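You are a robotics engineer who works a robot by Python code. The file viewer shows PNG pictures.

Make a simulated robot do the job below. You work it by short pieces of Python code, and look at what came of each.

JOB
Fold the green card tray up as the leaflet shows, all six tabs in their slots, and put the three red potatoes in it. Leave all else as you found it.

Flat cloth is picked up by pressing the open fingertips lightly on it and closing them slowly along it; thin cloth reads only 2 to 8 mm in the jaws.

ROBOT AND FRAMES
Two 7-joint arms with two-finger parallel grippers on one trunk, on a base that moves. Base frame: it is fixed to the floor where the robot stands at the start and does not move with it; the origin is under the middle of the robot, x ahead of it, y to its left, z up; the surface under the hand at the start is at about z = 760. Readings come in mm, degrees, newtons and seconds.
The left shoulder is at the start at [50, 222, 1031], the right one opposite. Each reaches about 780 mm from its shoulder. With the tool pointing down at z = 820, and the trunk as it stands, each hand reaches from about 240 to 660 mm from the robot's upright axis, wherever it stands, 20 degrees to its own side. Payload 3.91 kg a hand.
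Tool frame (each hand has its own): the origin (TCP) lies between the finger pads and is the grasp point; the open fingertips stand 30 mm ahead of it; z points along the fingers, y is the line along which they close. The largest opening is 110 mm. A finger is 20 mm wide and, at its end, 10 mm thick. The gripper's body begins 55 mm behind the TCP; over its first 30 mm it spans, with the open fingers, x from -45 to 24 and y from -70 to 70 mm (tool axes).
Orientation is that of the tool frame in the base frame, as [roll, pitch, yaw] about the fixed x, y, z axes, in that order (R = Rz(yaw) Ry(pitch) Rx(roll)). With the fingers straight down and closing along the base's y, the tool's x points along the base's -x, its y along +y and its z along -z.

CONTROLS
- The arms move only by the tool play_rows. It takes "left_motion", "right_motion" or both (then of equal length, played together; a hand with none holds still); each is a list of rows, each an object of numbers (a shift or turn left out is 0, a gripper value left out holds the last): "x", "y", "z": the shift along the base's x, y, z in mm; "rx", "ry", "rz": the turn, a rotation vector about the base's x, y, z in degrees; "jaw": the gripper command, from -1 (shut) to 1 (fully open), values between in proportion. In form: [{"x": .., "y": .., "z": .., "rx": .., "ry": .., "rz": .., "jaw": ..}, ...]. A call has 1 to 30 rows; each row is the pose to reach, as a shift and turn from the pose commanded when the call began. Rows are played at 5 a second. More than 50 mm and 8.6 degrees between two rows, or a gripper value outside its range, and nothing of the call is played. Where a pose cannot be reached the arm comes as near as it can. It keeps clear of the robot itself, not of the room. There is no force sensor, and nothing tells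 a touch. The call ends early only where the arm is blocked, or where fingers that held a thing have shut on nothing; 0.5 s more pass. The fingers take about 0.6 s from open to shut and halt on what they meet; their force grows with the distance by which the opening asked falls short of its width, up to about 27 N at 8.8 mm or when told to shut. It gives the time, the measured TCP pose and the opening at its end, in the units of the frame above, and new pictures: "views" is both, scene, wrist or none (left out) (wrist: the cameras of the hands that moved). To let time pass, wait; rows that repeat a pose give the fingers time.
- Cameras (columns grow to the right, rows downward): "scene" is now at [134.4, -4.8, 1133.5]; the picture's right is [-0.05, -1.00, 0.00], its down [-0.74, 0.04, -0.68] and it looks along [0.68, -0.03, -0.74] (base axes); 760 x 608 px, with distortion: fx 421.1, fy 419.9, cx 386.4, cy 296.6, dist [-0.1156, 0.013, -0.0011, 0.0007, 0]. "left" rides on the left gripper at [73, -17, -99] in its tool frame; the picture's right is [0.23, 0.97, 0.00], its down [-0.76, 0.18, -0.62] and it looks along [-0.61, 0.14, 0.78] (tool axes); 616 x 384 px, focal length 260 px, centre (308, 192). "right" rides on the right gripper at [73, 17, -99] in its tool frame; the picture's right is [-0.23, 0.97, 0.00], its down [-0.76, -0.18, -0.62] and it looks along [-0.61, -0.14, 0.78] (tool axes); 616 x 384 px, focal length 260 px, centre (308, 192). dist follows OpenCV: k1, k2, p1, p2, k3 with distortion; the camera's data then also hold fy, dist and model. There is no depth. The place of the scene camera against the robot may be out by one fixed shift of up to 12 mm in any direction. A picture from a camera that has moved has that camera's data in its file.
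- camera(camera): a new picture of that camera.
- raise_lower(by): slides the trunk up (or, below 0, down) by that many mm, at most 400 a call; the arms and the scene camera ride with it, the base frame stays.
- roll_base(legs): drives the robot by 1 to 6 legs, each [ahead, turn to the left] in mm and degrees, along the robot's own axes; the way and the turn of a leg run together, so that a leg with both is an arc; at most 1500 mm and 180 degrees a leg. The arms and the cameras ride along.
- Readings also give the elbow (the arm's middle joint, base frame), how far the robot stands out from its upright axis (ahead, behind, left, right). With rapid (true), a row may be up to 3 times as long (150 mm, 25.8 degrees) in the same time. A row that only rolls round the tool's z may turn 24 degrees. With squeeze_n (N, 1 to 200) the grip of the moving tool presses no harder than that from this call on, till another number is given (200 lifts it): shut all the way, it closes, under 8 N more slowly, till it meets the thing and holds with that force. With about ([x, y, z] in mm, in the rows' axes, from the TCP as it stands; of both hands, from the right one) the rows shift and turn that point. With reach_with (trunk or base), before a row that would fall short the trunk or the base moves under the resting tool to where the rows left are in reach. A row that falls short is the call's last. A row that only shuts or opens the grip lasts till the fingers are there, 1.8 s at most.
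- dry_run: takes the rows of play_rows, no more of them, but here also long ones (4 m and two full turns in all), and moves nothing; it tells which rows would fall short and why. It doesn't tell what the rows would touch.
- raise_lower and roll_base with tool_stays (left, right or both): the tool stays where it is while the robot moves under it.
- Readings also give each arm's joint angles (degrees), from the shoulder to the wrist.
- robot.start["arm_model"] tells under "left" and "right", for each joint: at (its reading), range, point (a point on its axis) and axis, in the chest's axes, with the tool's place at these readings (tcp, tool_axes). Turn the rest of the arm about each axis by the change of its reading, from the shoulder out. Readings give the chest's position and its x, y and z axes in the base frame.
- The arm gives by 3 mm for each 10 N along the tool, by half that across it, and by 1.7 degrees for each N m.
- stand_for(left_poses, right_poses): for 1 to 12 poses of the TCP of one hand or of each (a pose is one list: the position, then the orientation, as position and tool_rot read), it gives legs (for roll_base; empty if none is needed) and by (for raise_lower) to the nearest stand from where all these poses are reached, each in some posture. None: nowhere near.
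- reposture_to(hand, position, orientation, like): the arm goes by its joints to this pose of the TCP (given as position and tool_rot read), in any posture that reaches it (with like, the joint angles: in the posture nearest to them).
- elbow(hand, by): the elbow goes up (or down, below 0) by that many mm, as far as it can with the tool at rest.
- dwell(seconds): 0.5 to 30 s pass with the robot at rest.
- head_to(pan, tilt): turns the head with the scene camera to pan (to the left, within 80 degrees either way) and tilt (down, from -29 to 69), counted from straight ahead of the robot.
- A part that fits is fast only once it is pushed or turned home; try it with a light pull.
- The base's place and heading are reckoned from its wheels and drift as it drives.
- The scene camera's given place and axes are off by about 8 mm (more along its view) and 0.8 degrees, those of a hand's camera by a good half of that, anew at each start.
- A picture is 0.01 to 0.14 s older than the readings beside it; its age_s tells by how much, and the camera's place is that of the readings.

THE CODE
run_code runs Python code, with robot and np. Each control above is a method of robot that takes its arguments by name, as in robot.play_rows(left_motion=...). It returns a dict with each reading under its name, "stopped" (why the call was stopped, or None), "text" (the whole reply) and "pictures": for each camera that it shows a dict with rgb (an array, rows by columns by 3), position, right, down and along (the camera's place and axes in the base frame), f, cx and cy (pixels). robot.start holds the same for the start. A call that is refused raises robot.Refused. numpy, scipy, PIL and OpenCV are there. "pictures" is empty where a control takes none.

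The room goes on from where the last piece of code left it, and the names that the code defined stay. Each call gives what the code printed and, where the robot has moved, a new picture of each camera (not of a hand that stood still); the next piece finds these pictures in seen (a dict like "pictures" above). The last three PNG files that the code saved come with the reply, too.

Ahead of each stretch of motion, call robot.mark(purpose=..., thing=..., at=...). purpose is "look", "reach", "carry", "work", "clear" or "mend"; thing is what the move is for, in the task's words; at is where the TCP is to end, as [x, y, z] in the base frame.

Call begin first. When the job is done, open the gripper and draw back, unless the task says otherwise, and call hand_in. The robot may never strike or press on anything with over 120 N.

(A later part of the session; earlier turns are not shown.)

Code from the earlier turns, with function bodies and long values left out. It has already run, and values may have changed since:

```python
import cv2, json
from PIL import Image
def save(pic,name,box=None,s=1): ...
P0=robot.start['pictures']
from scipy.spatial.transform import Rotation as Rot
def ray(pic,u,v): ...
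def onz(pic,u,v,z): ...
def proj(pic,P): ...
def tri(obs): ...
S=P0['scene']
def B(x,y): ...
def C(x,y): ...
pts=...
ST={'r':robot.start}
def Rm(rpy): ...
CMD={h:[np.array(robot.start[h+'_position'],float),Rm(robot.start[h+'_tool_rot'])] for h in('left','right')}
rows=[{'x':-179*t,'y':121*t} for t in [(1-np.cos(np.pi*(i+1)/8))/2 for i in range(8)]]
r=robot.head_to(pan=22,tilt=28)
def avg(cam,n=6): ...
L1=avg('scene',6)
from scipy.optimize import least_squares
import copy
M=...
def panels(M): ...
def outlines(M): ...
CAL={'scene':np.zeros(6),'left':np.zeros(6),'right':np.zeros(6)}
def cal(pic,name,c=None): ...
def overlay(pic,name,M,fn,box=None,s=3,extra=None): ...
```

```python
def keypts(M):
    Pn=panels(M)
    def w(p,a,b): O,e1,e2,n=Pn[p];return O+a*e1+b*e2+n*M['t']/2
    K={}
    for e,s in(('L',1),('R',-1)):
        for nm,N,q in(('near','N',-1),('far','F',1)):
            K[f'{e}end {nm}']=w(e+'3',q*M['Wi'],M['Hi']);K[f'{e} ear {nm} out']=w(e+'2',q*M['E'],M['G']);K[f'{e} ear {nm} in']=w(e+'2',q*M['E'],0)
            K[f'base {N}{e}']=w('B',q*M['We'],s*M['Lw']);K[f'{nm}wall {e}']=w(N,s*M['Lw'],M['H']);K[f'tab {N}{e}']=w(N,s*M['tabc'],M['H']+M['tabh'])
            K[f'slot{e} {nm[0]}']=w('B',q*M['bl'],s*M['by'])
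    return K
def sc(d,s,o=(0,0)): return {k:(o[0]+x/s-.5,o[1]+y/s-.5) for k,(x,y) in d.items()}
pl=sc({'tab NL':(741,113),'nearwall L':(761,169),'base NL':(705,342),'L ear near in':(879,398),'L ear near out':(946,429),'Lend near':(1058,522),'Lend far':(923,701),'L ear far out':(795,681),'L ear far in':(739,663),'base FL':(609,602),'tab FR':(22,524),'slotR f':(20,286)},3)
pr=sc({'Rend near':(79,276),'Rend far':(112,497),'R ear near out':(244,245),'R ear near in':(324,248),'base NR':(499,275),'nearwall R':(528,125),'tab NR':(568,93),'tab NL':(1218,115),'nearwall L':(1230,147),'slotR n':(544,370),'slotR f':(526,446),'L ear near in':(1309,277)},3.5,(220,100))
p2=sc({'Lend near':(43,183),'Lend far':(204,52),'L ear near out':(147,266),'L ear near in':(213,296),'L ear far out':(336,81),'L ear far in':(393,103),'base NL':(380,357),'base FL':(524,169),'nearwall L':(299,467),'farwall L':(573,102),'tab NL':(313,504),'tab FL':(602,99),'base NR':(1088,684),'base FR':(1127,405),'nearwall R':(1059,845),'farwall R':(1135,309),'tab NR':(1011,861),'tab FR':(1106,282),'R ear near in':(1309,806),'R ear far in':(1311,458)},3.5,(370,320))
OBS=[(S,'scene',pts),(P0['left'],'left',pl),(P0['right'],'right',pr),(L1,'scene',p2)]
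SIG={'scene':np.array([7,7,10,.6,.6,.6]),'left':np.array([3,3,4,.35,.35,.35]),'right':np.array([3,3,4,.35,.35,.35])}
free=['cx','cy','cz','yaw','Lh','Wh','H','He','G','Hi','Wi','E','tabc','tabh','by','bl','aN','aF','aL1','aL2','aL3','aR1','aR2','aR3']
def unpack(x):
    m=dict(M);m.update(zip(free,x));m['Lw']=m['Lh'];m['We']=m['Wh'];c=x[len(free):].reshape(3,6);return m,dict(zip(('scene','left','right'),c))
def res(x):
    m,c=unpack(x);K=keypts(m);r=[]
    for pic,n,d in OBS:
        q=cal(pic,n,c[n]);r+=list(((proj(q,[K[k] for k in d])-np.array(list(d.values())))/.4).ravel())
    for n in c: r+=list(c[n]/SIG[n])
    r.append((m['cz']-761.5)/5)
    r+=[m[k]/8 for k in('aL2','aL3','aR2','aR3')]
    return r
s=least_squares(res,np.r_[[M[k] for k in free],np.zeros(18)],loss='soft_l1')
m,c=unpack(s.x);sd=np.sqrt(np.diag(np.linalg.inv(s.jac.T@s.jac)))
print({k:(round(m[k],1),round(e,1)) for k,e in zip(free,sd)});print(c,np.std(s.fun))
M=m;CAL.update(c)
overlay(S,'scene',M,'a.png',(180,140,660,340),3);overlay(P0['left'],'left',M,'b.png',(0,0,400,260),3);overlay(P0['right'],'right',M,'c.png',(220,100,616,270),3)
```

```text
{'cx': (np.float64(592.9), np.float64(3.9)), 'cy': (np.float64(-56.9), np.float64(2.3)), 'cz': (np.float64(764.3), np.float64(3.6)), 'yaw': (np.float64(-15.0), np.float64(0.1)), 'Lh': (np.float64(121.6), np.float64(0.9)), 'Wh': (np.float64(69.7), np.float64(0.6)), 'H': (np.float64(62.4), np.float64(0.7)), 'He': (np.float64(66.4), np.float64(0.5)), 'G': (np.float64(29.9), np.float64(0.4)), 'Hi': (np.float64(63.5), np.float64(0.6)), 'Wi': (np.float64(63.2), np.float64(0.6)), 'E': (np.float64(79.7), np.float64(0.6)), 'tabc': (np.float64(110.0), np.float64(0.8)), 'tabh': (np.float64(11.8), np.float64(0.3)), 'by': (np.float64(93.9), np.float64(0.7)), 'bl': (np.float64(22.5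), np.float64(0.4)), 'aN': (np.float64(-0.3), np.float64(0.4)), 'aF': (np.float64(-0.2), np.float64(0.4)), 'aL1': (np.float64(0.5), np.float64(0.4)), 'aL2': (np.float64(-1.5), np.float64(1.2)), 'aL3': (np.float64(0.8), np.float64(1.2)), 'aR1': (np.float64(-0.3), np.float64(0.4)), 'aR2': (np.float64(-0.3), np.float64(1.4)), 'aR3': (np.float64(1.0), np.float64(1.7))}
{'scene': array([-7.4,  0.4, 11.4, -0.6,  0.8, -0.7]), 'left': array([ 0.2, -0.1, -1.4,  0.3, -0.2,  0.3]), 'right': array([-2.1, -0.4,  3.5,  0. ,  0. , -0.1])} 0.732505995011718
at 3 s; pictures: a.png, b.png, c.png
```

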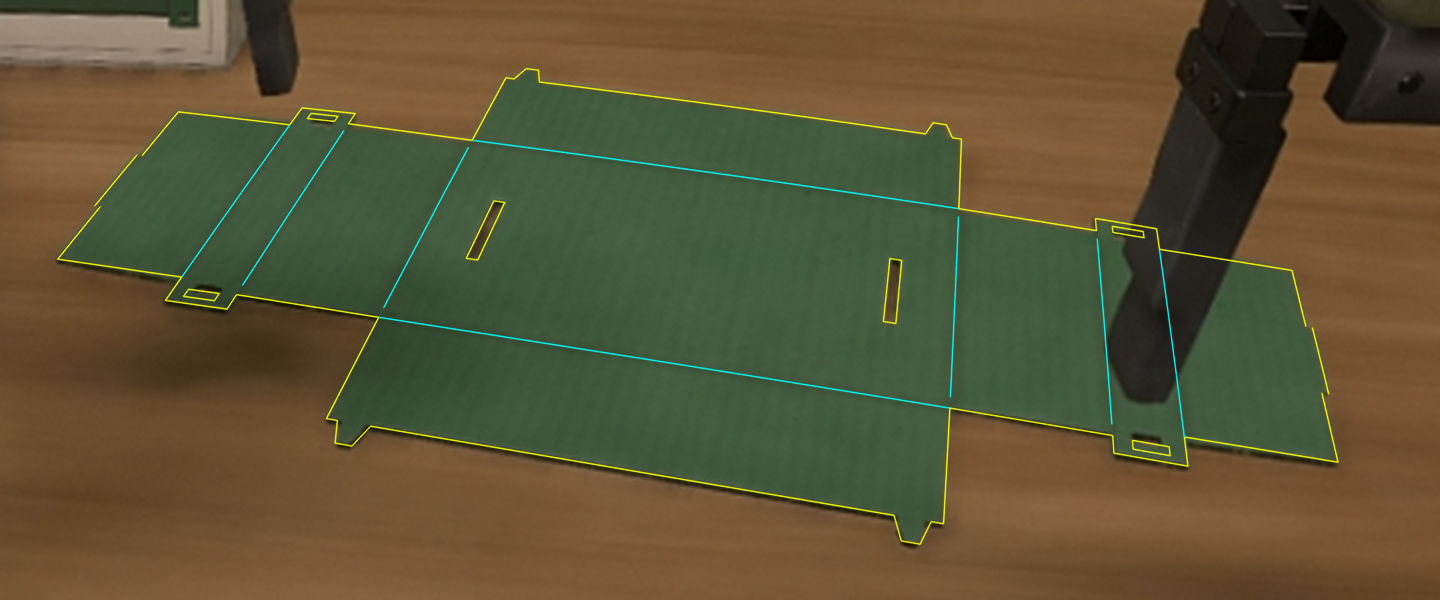

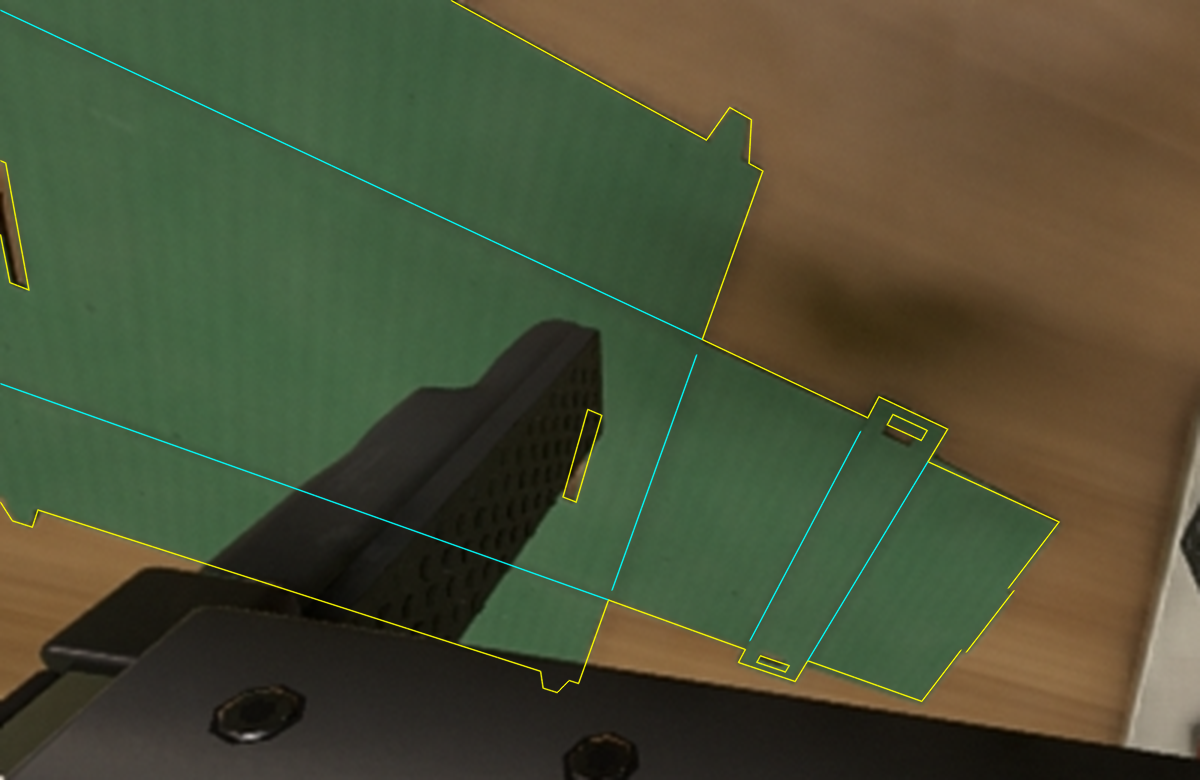

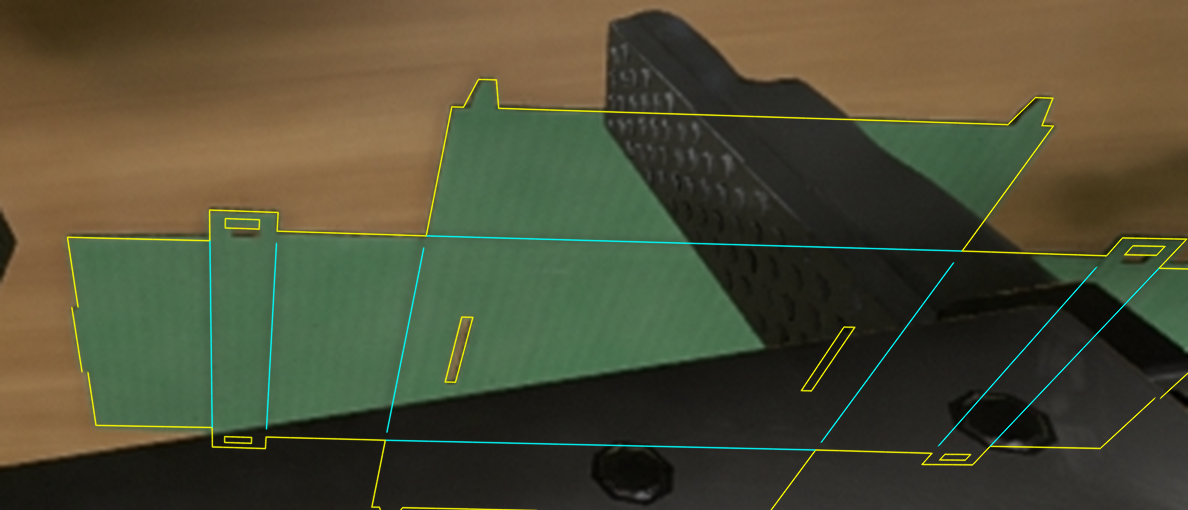

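```python
AM=robot.start['arm_model']
def fk(h,q):
    a=AM[h];R=np.eye(3);t=np.zeros(3);J=[]
    for i in range(7):
        p=np.array(a['point'][i]);ax=np.array(a['axis'][i]);J.append(R@p+t)
        Ri=Rot.from_rotvec(ax/np.linalg.norm(ax)*(q[i]-a['at'][i]),degrees=True).as_matrix()
        t=R@(p-Ri@p)+t;R=R@Ri
    return R@np.array(a['tcp'])+t,R@np.array(a['tool_axes']).T,J
def ik(h,p,R,q0=None):
    a=AM[h];rg=np.array(a['range']);q0=np.clip(np.array(q0 if q0 is not None else a['at']),rg[:,0]+1,rg[:,1]-1)
    def f(q):
        P,Q,J=fk(h,q);mar=np.minimum(q-rg[:,0],rg[:,1]-q)
        return np.r_[P-p,Rot.from_matrix(Q@R.T).as_rotvec(degrees=True)*3,(q-q0)*.003,np.maximum(0,15-mar)*.02]
    s=least_squares(f,q0,bounds=(rg[:,0],rg[:,1]));return s.x,np.linalg.norm(s.fun[:6]),fk(h,s.x)[2][3]
def Rz(a): return Rot.from_euler('z',a,degrees=True).as_matrix()
def Ry(a): return Rot.from_euler('y',a,degrees=True).as_matrix()
def Rx(a): return Rot.from_euler('x',a,degrees=True).as_matrix()
D0=np.diag([-1.,1,-1])
for dz in(0,80):
  print('trunk',dz)
  for h,p,R in [('left',(0,70,33),Rz(-90)@D0),('right',(-80,-65,33),Ry(-6)@Rz(90)@D0),('right',(80,-65,33),Ry(6)@Rz(90)@D0),('right',(0,-65,120),Rz(90)@D0),
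              ('left',(0,230,33),Rx(-6)@D0),('left',(0,70,180),Rx(-6)@D0),('right',(0,-230,33),Rx(6)@D0),('right',(0,-70,180),Rx(6)@D0),('left',(0,100,50),D0)]:
    q,e,el=ik(h,Rz(-5)@np.array(p)+[439,37,762-1031-dz],Rz(-5)@R);print(h,p,q,round(e,1),el)
Sc=cal(S,'scene')
for uv in [(0,328),(380,368),(760,388),(667,183),(160,262),(172,168),(55,277),(255,162),(43,160)]: print(uv,onz(Sc,*uv,762))
for uv in [(100,245),(110,210),(122,181)]: print(onz(Sc,*uv,787))
print(onz(Sc,630,470,0),onz(Sc,760,475,0))
```

```text
trunk 0
left (0, 70, 33) [ 71.9  30.6 -75.1  98.1  75.3 -97.4 -30.5] 0.0 [304.5 356.9 -77.9]
right (-80, -65, 33) [  93.2   19.2 -102.5  114.1  -97.9   79.4 -169.1] 0.0 [ 337.3 -301.7   11.9]
right (80, -65, 33) [ 103.7   12.8 -118.7   90.8  -90.    61.9 -172. ] 79.2 [ 338.  -271.2   60.3]
right (0, -65, 120) [  97.2   19.3  -91.1  101.8  -90.    90.2 -172. ] 42.2 [ 335.4 -301.6   35.5]
left (0, 230, 33) [ 62.6  53.1 -61.4  96.9  79.7 -94.3  34.2] 0.0 [225.4 449.8 -80.2]
left (0, 70, 180) [  92.5   32.7  -74.5   96.4   97.2 -101.3   60.3] 0.0 [310.3 366.9  16.8]
right (0, -230, 33) [  65.8   50.   -68.8  109.6 -100.8   91.8 -118.9] 0.0 [ 240.5 -438.2  -77.7]
right (0, -70, 180) [  92.3   21.1  -74.1   93.9  -85.4  100.7 -101.1] 0.0 [ 334.2 -311.5   16.7]
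left (0, 100, 50) [  71.2   34.7  -70.9   99.8   76.  -100.4   56.2] 0.0 [293.8 376.3 -76. ]
trunk 80
left (0, 70, 33) [ 66.4  29.9 -82.1  93.5  69.4 -87.2 -32.3] 0.0 [ 296.6  353.4 -104.7]
right (-80, -65, 33) [  92.6   13.8 -118.   109.3 -103.5   64.8 -165.6] 0.0 [ 343.4 -276.1    4.1]
right (80, -65, 33) [ 102.     5.4 -134.3   86.8  -90.    44.9 -172. ] 73.6 [ 344.1 -236.    48.1]
right (0, -65, 120) [ 103.2   15.8 -113.3  102.2  -90.    68.4 -172. ] 36.8 [ 335.5 -285.8   58.8]
left (0, 230, 33) [ 55.8  51.4 -66.   92.3  74.5 -84.   31.5] 0.0 [ 219.9  443.6 -105.5]
left (0, 70, 180) [  76.3   32.6  -68.3   99.6   83.8 -100.5   59.3] 0.0 [305.1 366.8 -54.6]
right (0, -230, 33) [  58.6   48.7  -74.1  104.9 -108.6   82.  -121.4] 0.0 [ 232.9 -433.1 -105.3]
right (0, -70, 180) [  77.8   21.2  -71.    97.1  -98.6   99.7 -102.1] 0.0 [ 329.2 -312.4  -53.9]
left (0, 100, 50) [ 60.7  33.5 -71.2  96.1  66.2 -94.   52.8] 0.0 [ 278.9  370.5 -120.8]
(0, 328) [432.8 438.7 762. ]
(380, 368) [370.7  -9.6 762. ]
(760, 388) [ 319.1 -418.3  762. ]
(667, 183) [ 710.5 -512.2  762. ]
(160, 262) [537.2 266.3 762. ]
(172, 168) [768.4 321.6 762. ]
(55, 277) [516.  404.5 762. ]
(255, 162) [776.4 182.  762. ]
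(43, 160) [827.  593.5 762. ]
[546.  340.8 787. ]
[621.  358.2 787. ]
[695.  369.9 787. ]
[ 478.3 -711.2    0. ] [  412.3 -1117.4     0. ]
at 3 s; pictures: none, as the robot has not moved
```

```python
robot.mark(purpose='reach',thing='green card tray',at=[467,-268,953])
r=robot.roll_base(legs=[[155,-10]]);print(r['text'])
robot.mark(purpose='look',thing='green card tray',at=list(r['right_position']))
r=robot.head_to(pan=6,tilt=48);print(r['text'])
ST['r']=r
S1=avg('scene');Lf1=avg('left');Rt1=avg('right')
overlay(S1,'scene',M,'a.png',None,2)
```

```text
time: 5.0
left_position: [523.4, 198.9, 943.8]
left_tool_rot: [180.0, 0.0, 170.1]
left_width: 110.1
left_joint angles: [98.1, 70.0, -76.2, 125.7, 105.2, -105.6, 58.1]
left_elbow: [399.7, 445.2, 1050.6]
right_position: [465.5, -265.1, 953.1]
right_tool_rot: [180.0, 0.0, 170.2]
right_width: 110.2
right_joint angles: [83.5, 49.2, -58.0, 120.7, -79.3, 115.4, -107.3]
right_elbow: [327.1, -487.3, 1015.5]
trunk travel left (down, up): [-271.0, 212.0]
robot x, y, heading: [151.5, -15.1, -10.0]
stands out: [398.0, 293.0, 560.0, 506.0]
chest position: [150.6, -12.4, 1029.8]
chest axes: [[0.9851, -0.172, 0.0], [0.172, 0.9851, -0.0001], [0.0, 0.0001, 1.0]]
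head pan, tilt: [21.9, 28.1]
time: 6.3
left_position: [523.6, 197.8, 943.2]
left_tool_rot: [180.0, 0.0, 170.1]
left_width: 110.1
left_joint angles: [98.1, 70.0, -76.2, 125.7, 105.2, -105.6, 58.1]
left_elbow: [405.8, 447.1, 1049.6]
right_position: [466.0, -265.2, 953.2]
right_tool_rot: [180.0, 0.0, 170.2]
right_width: 110.2
right_joint angles: [83.5, 49.2, -58.0, 120.7, -79.3, 115.4, -107.3]
right_elbow: [330.5, -487.6, 1015.6]
trunk travel left (down, up): [-271.0, 212.0]
robot x, y, heading: [149.5, -13.2, -10.1]
stands out: [398.0, 293.0, 560.0, 506.0]
chest position: [151.6, -12.9, 1029.1]
chest axes: [[0.9851, -0.1723, 0.0], [0.1723, 0.9851, 0.0], [0.0, 0.0, 1.0]]
head pan, tilt: [6.0, 48.0]
at 6 s; pictures: scene, right, left, a.png
```

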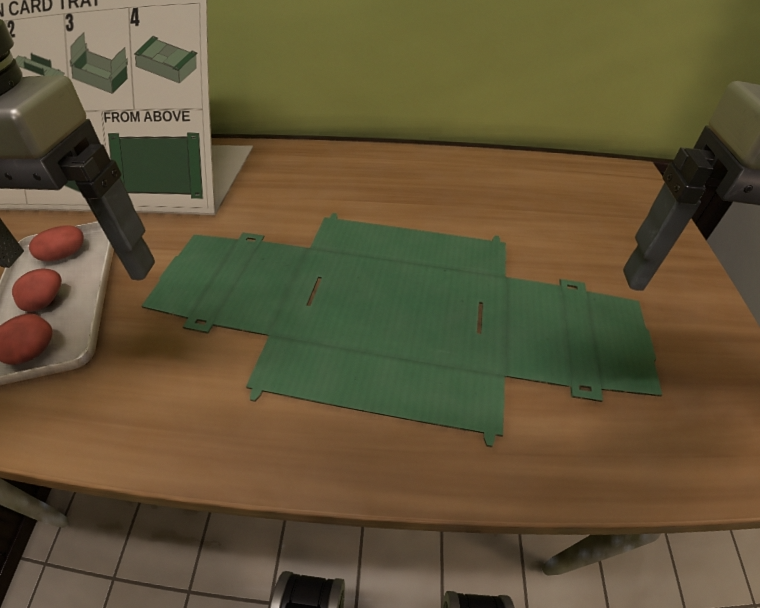

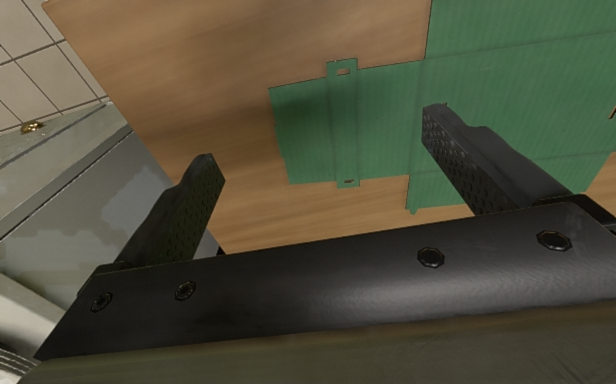

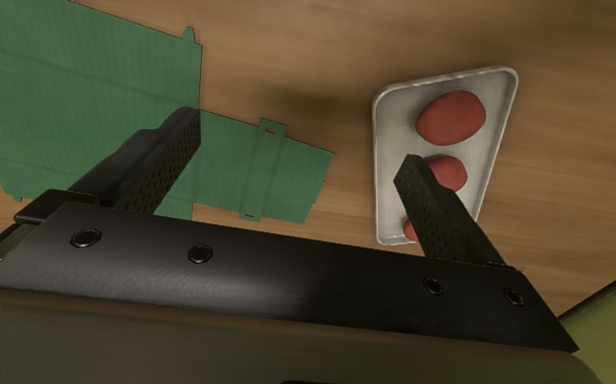

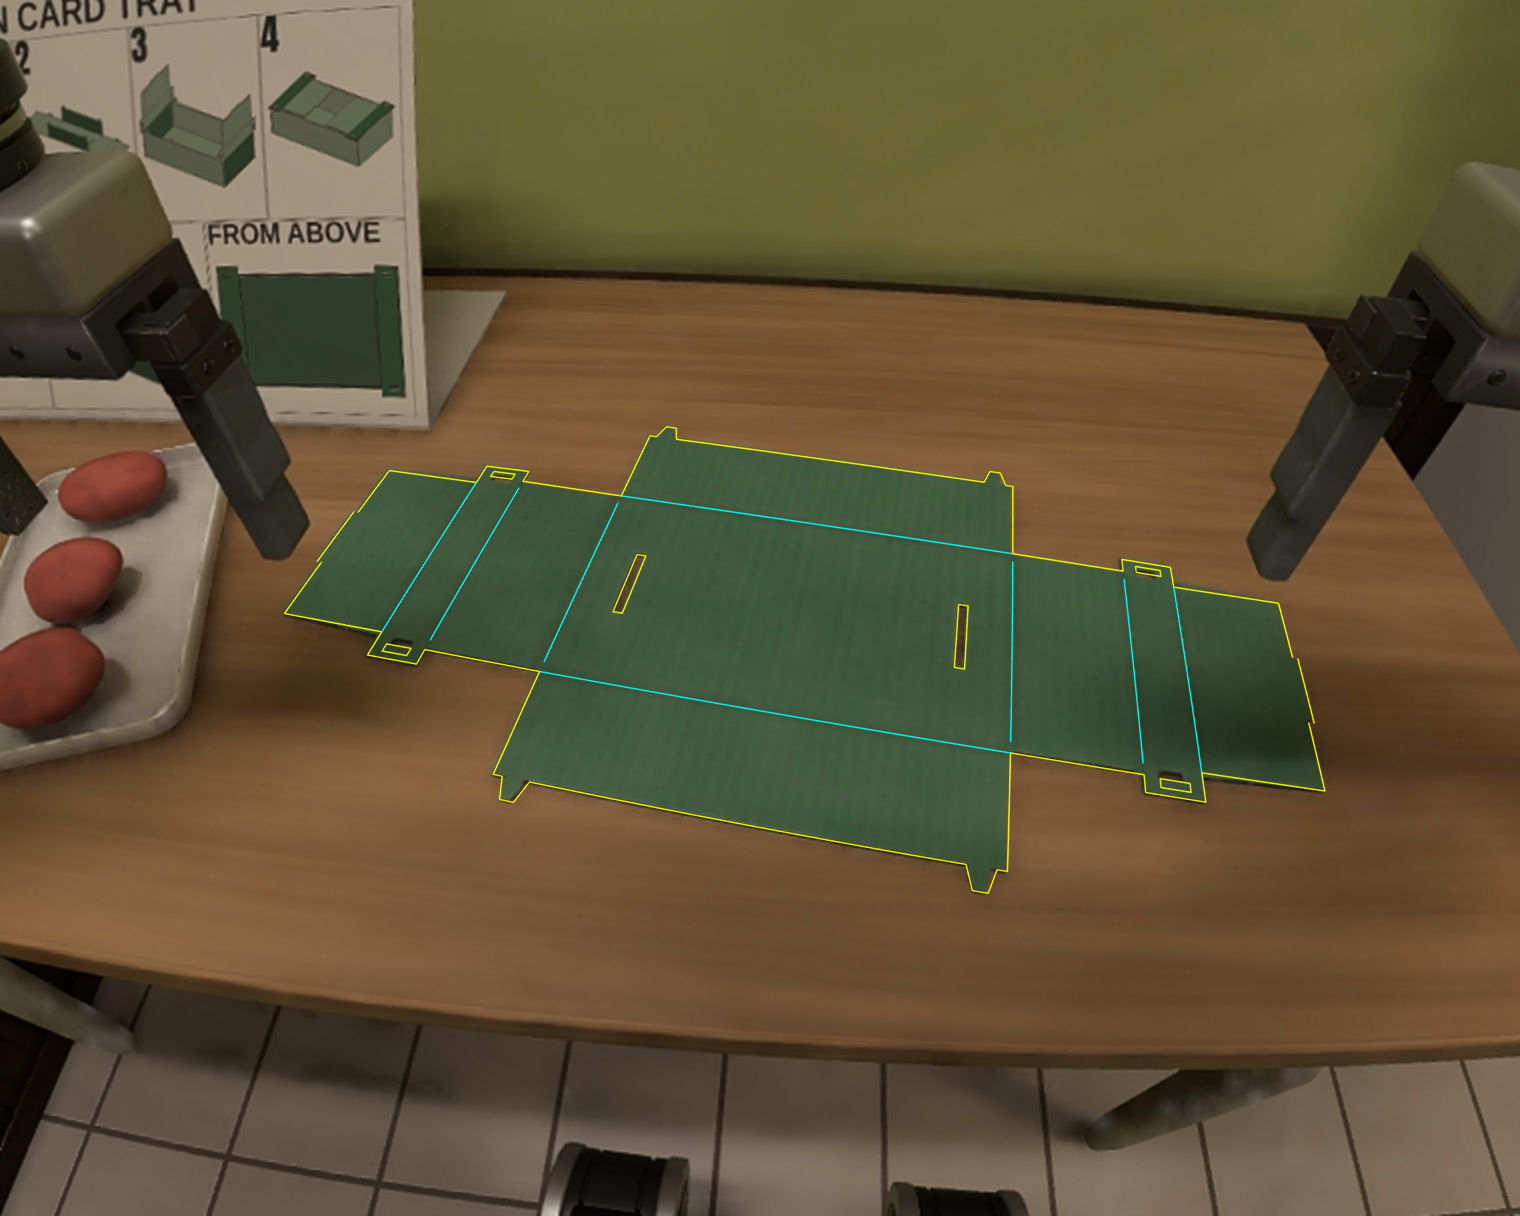

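```python
save(S1,'a.png',(60,130,180,290),7);save(S1,'b.png',(600,130,740,300),7);save(S1,'c.png',(460,350,680,460),6)
for h in CMD: CMD[h]=[np.array(r[h+'_position'],float),Rm(r[h+'_tool_rot']).as_matrix(),110.]
CMD['left'][0]=np.array([523.5,198.35,943.5]);CMD['right'][0]=np.array([465.75,-265.15,953.15])
TZ=762.5
def T(x,y,z=0): return np.array([M['cx'],M['cy'],TZ])+Rz(M['yaw'])@np.array([x,y,z],float)
def TR(R): return Rz(M['yaw'])@R
def toT(p): return (np.array(p)-np.array([M['cx'],M['cy'],TZ]))@Rz(M['yaw'])
def mkrow(h,p,R,w=None):
    d=p-CMD[h][0];rv=Rot.from_matrix(R@CMD[h][1].T).as_rotvec(degrees=True)
    o=dict(zip(('x','y','z','rx','ry','rz'),[float(v) for v in np.r_[d,rv]]))
    if w is not None: o['jaw']=float(np.clip(w/55-1,-1,1))
    return o
from scipy.interpolate import PchipInterpolator
def path(h,wps,n=None,v=32,wv=6,start=None):
    # smooth path through waypoints (p,R,w); returns list of poses
    st=start or CMD[h];W=[tuple(st)]+[tuple(w) for w in wps]
    X=np.array([np.r_[p,Rot.from_matrix(R@st[1].T).as_rotvec(degrees=True),w] for p,R,w in W])
    d=np.diff(X,axis=0);c=np.maximum.reduce([np.linalg.norm(d[:,:3],axis=1)/v,np.linalg.norm(d[:,3:6],axis=1)/wv,np.abs(d[:,6])/30,np.full(len(d),.3)])
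    s=np.r_[0,np.cumsum(c)];n=n or max(2,int(np.ceil(s[-1]*1.15))+1);f=PchipInterpolator(s,X)
    t=np.arange(1,n+1)/n;e=.55*t+.45*(1-np.cos(np.pi*t))/2
    return [(x[:3],Rot.from_rotvec(x[3:6],degrees=True).as_matrix()@st[1],x[6]) for x in f(e*s[-1])]
LOG=[]
def play(left=None,right=None,dry=False,**kw):
    D={h:list(p) for h,p in(('left',left),('right',right)) if p};n=max(len(p) for p in D.values())
    for p in D.values(): p+= [p[-1]]*(n-len(p))
    for i in range(0,n,30):
        a={}
        for h,p in D.items():
            ch=any(abs(q[2]-CMD[h][2])>1e-3 for q in p[i:i+30])
            a[h+'_motion']=[mkrow(h,q[0],q[1],q[2] if ch else None) for q in p[i:i+30]]
        if dry: print(robot.dry_run(**a)['text']);continue
        r=robot.play_rows(**a,**kw);ST['r']=r
        for h,p in D.items(): CMD[h]=list(p[i:i+30][-1])
        if r['stopped'] or 'short' in r['text']: print('STOP',r['text']);break
    if dry: return
    for h in('left','right'):
        e=np.array(r[h+'_position'])-CMD[h][0];er=Rot.from_matrix(Rm(r[h+'_tool_rot']).as_matrix()@CMD[h][1].T).as_rotvec(degrees=True)
        print(h,'T',toT(r[h+'_position']),'err(T)',e@Rz(M['yaw']),'rot',er@Rz(M['yaw']),'w',r[h+'_width'],'q',np.array(r[h+'_joint angles']).round())
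    print('t',r['time']);LOG.append((copy.deepcopy(CMD),r));return r
RLn=TR(Ry(-4)@Rz(-90)@D0)
def tcp(pt,R,off): return pt-R@np.array(off,float)
print(RLn)
pl_=path('left',[(tcp(T(-147,58,50),RLn,(0,-40,30)),RLn,80)],n=16)
pr_=path('right',[(T(-8,-78,80),TR(D0),55)],n=16)
play(pl_+[(tcp(T(-135,58,0),RLn,(0,-40,30)),RLn,80),(tcp(T(-40,58,50),RLn,(0,-40,30)),RLn,80)],pr_+[(T(-8,-78,33),TR(D0),55)],dry=True)
```

```text
[[ 0.3  1.   0.1]
 [ 1.  -0.3 -0. ]
 [-0.   0.1 -1. ]]
every row is in reach
at 6 s; pictures: scene, a.png, b.png, c.png
```

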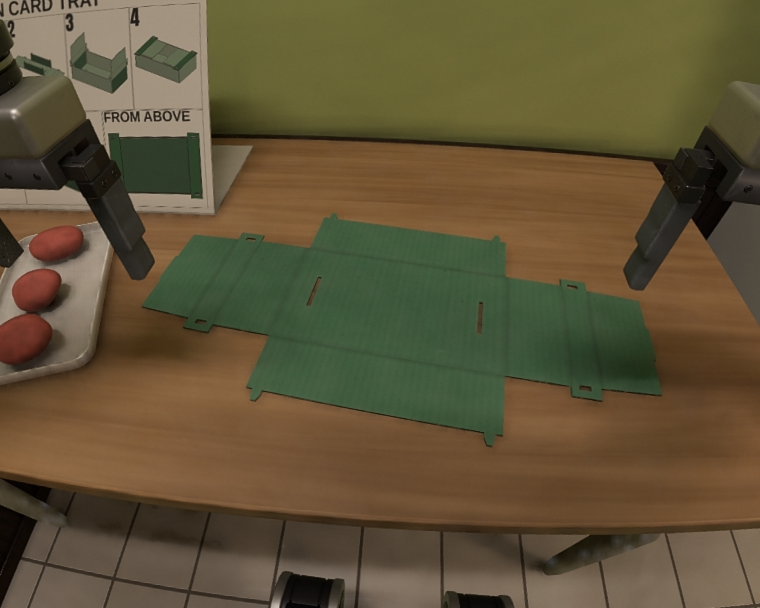

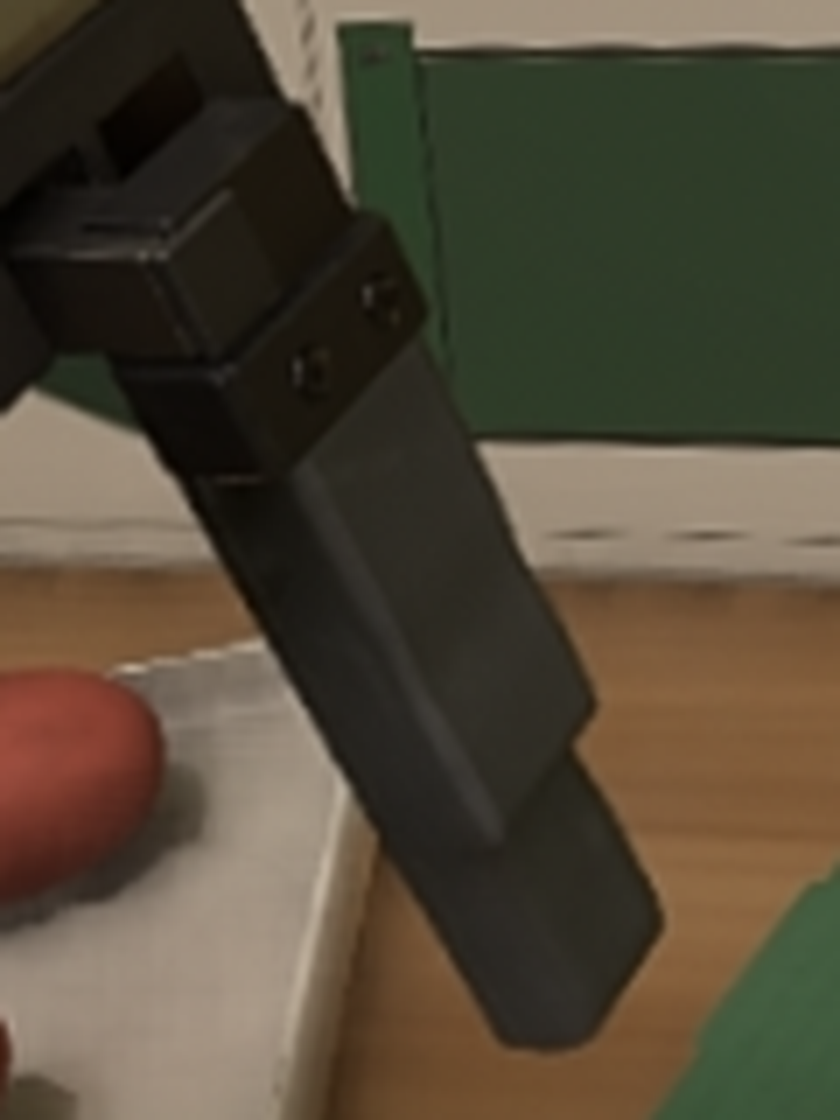

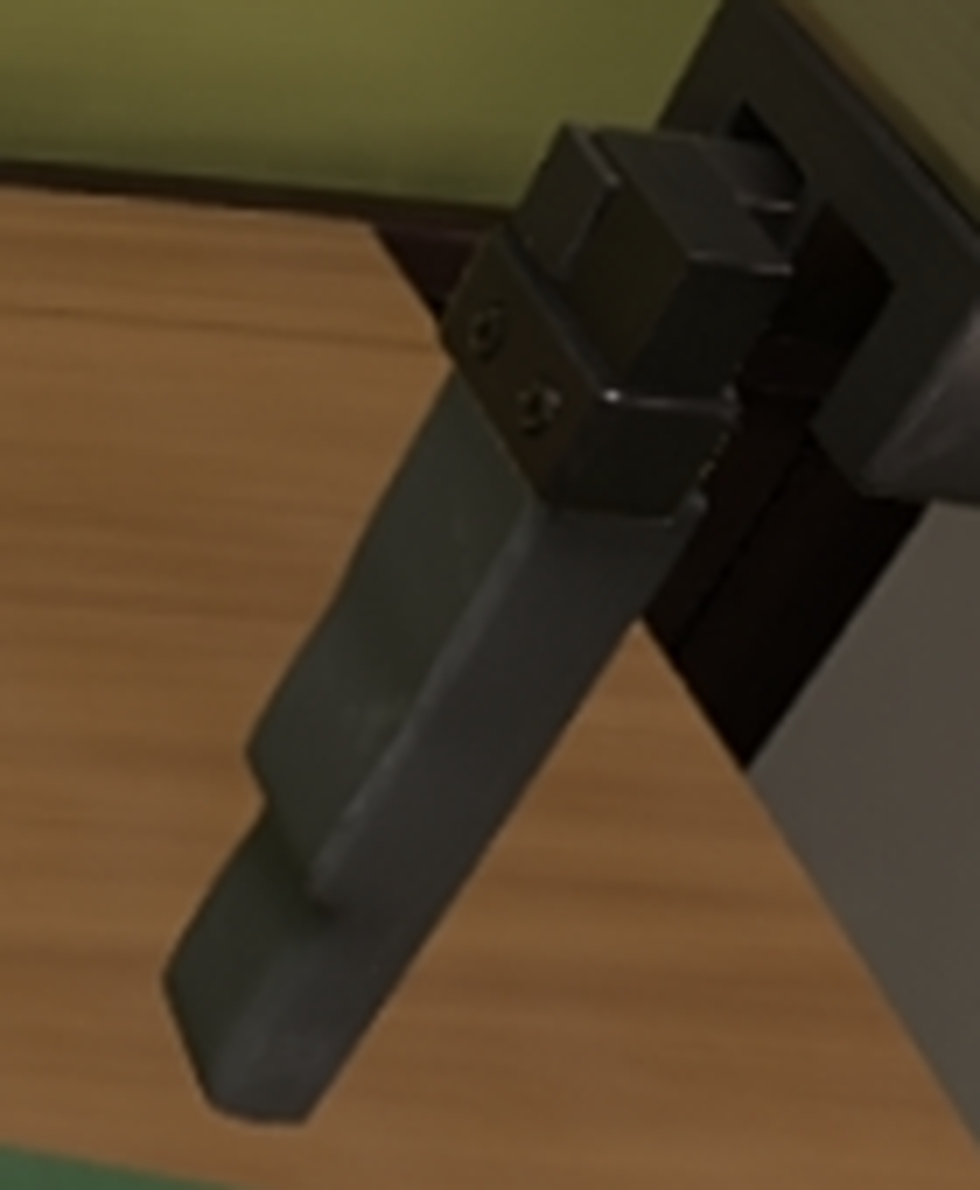

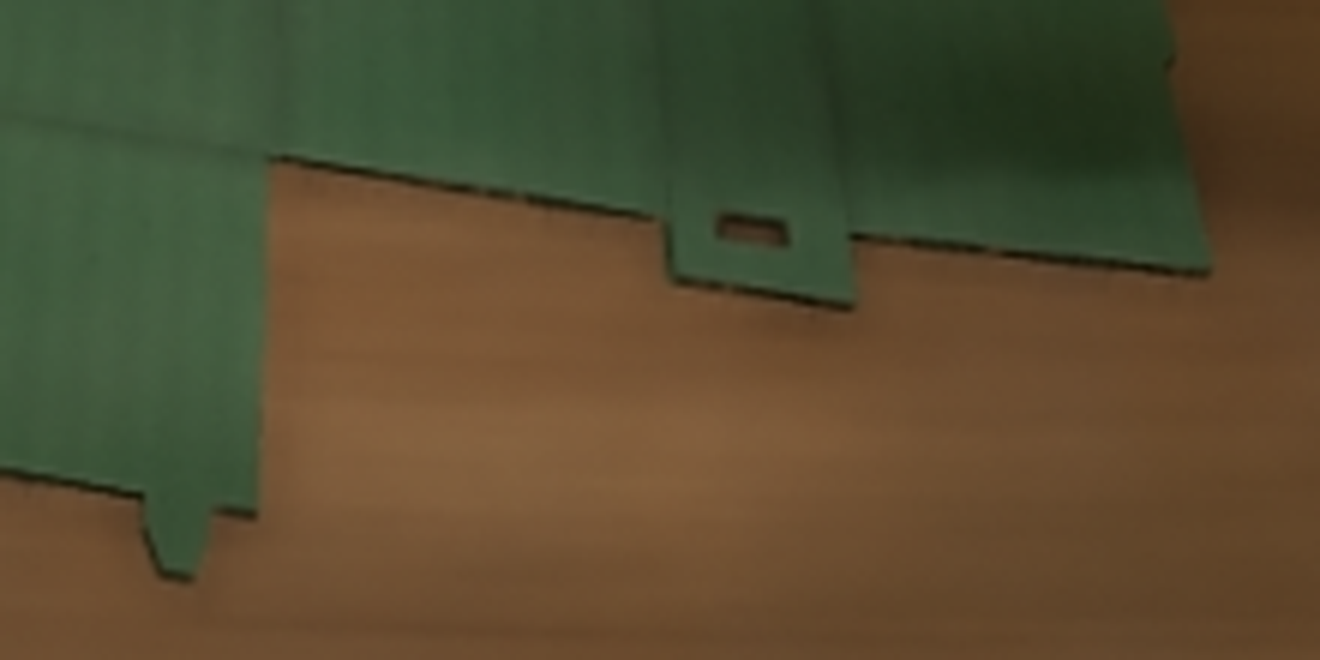

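```python
RLn=TR(Ry(-6)@Rz(-90)@D0)
pl_=path('left',[(tcp(T(-147,58,40),RLn,(0,-35,30)),RLn,70)],n=16)
pr_=path('right',[(T(-8,-78,70),TR(D0),55)],n=16)
robot.mark(purpose='reach',thing='near long wall of the green card tray',at=list(pl_[-1][0]))
r=play(pl_,pr_);print(r['text'])
S2=avg('scene',4);Lf2=avg('left',4);Rt2=avg('right',4)
overlay(Lf2,'left',M,'a.png',None,2.3);overlay(Rt2,'right',M,'b.png',None,2.3)
```

```text
left T [-114.3   56.3   74.2] err(T) [ 1.  -1.7  0.7] rot [0.2 0.2 0. ] w 70.1 q [ 86.  38. -87. 128.  82. -92.  -5.]
right T [ -8.6 -78.3  69. ] err(T) [-0.6 -0.3 -1. ] rot [-0.1  0.  -0.1] w 54.1 q [  84.   22.  -84.   97.  -95.   94. -100.]
t 10.1
time: 10.1
left_position: [497.1, 27.1, 836.7]
left_tool_rot: [174.2, -0.2, 75.0]
left_width: 70.1
left_joint angles: [85.8, 37.5, -86.6, 128.4, 82.1, -92.5, -4.6]
left_elbow: [512.7, 319.1, 1010.1]
right_position: [564.3, -130.3, 831.5]
right_tool_rot: [-179.9, 0.0, 164.9]
right_width: 54.1
right_joint angles: [84.3, 22.2, -84.3, 97.3, -94.9, 94.3, -100.1]
right_elbow: [423.0, -383.0, 1000.7]
left joints allow a turn about the tool's z of: [160.0, -180.0]
right joints allow a turn about the tool's z of: [270.0, -70.0]
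trunk travel left (down, up): [-271.0, 212.0]
robot x, y, heading: [149.5, -13.2, -10.1]
stands out: [473.0, 293.0, 447.0, 374.0]
chest position: [151.7, -12.9, 1029.4]
chest axes: [[0.9851, -0.1723, -0.0001], [0.1723, 0.9851, 0.0], [0.0001, 0.0, 1.0]]
head pan, tilt: [5.9, 48.0]
at 10 s; pictures: scene, right, left, a.png, b.png
```

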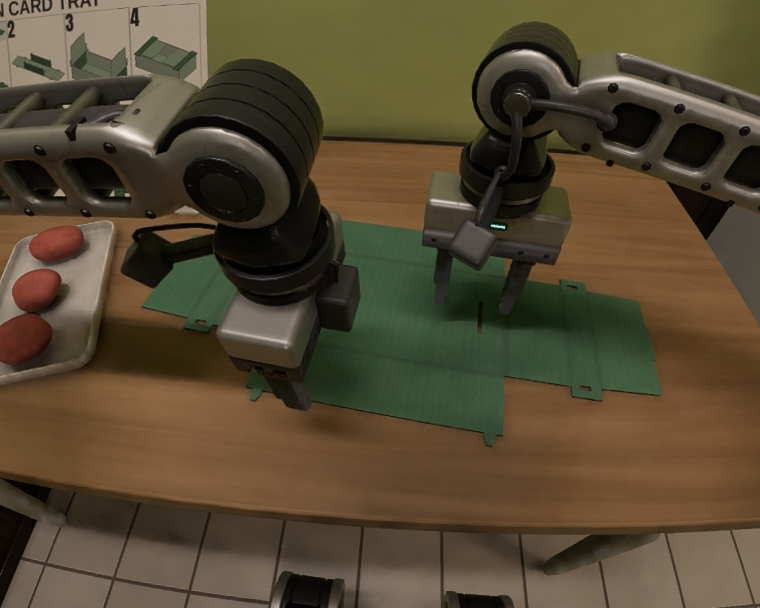

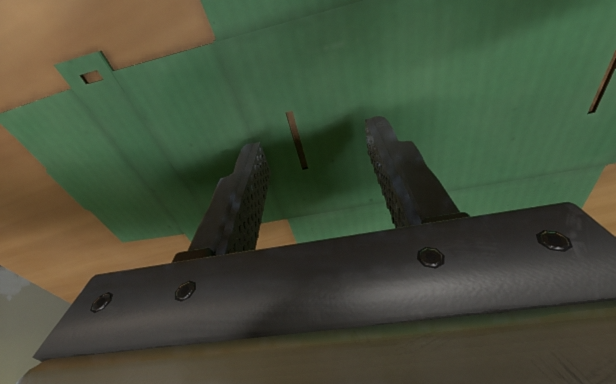

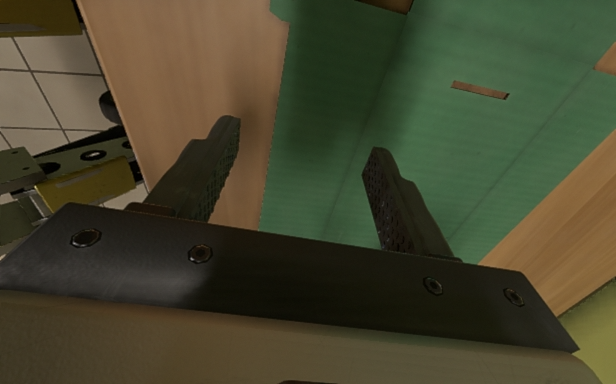

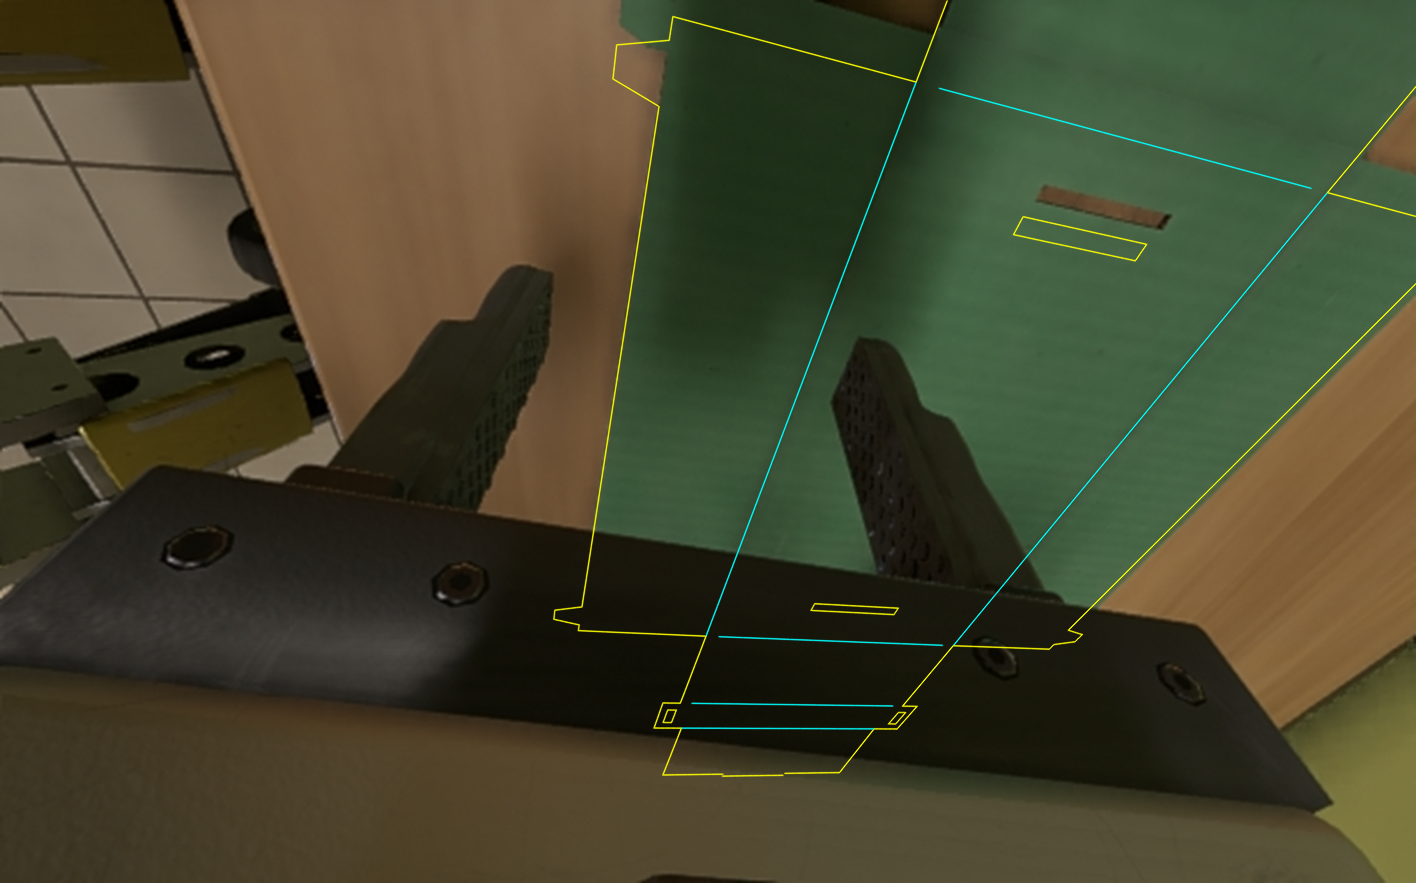

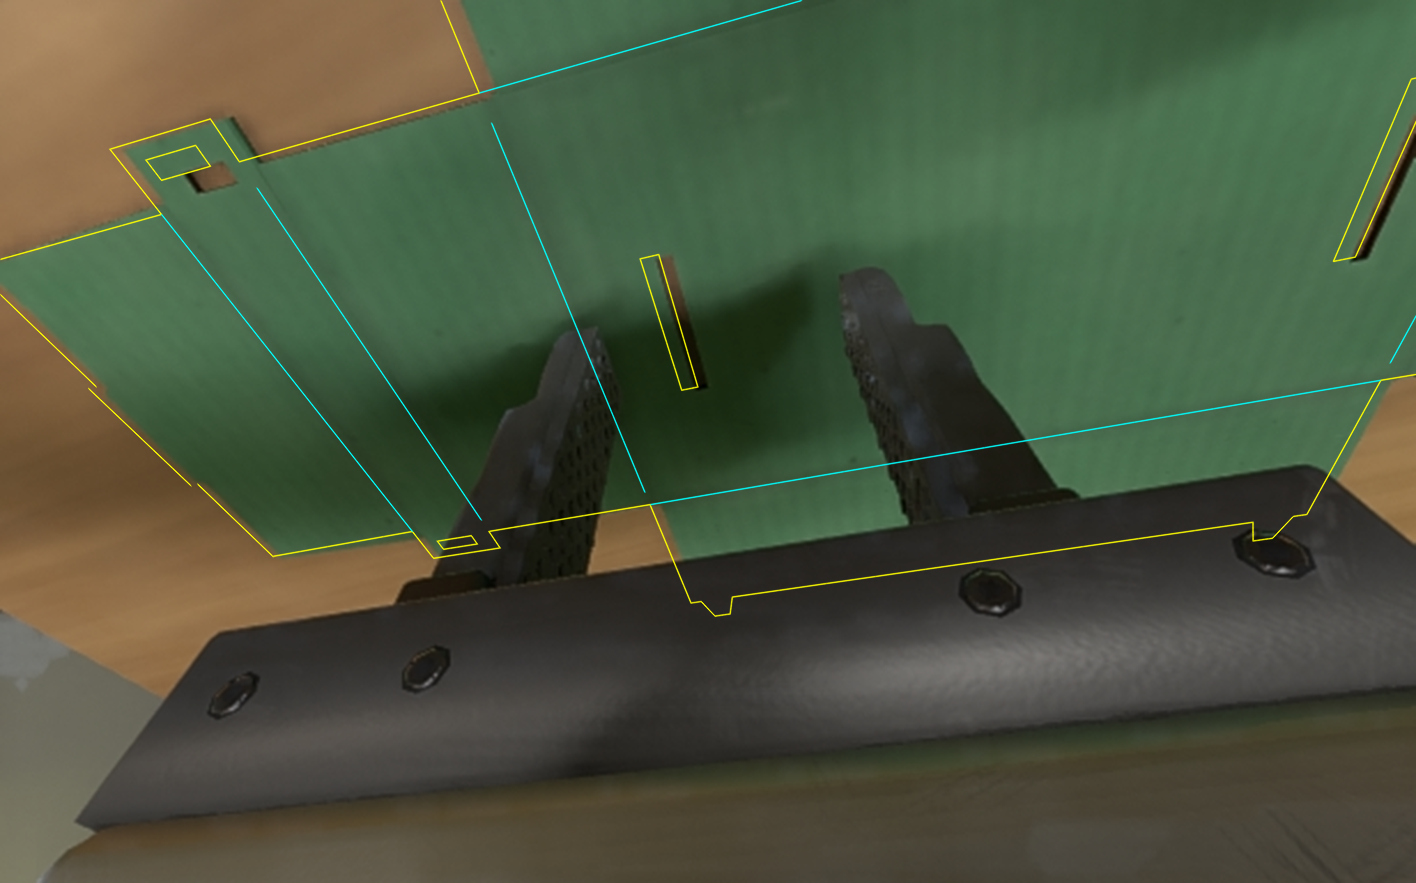

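```python
save(Lf2,'a.png',(190,95,430,215),6);save(Rt2,'b.png',(200,95,440,215),6)
a=Image.new('RGB',(1280,1280))
for i,(p,b) in enumerate([(Lf1,(150,90,230,170)),(Lf1,(370,130,450,210)),(Rt1,(170,130,250,210)),(Rt1,(395,85,475,165))]):
    a.paste(Image.fromarray(p['rgb']).crop(b).resize((640,640),Image.LANCZOS),(640*(i%2),640*(i//2)))
a.save('c.png')
for p,h,rr in((Lf2,'left',r),(Rt2,'right',r)):
    R=Rm(rr[h+'_tool_rot']).as_matrix();print(((p['position']-np.array(rr[h+'_position']))@R).round(2).tolist(),[(p[k]@R).round(4).tolist() for k in('right','down','along')])
```

```text
[73.56, -19.06, -97.67] [[0.2275, 0.9737, -0.0023], [-0.7625, 0.1766, -0.6226], [-0.6059, 0.1433, 0.7826]]
[72.45, 17.67, -99.03] [[-0.2299, 0.9732, 0.0003], [-0.7612, -0.1798, -0.6231], [-0.6063, -0.1435, 0.7823]]
at 10 s; pictures: a.png, b.png, c.png
```

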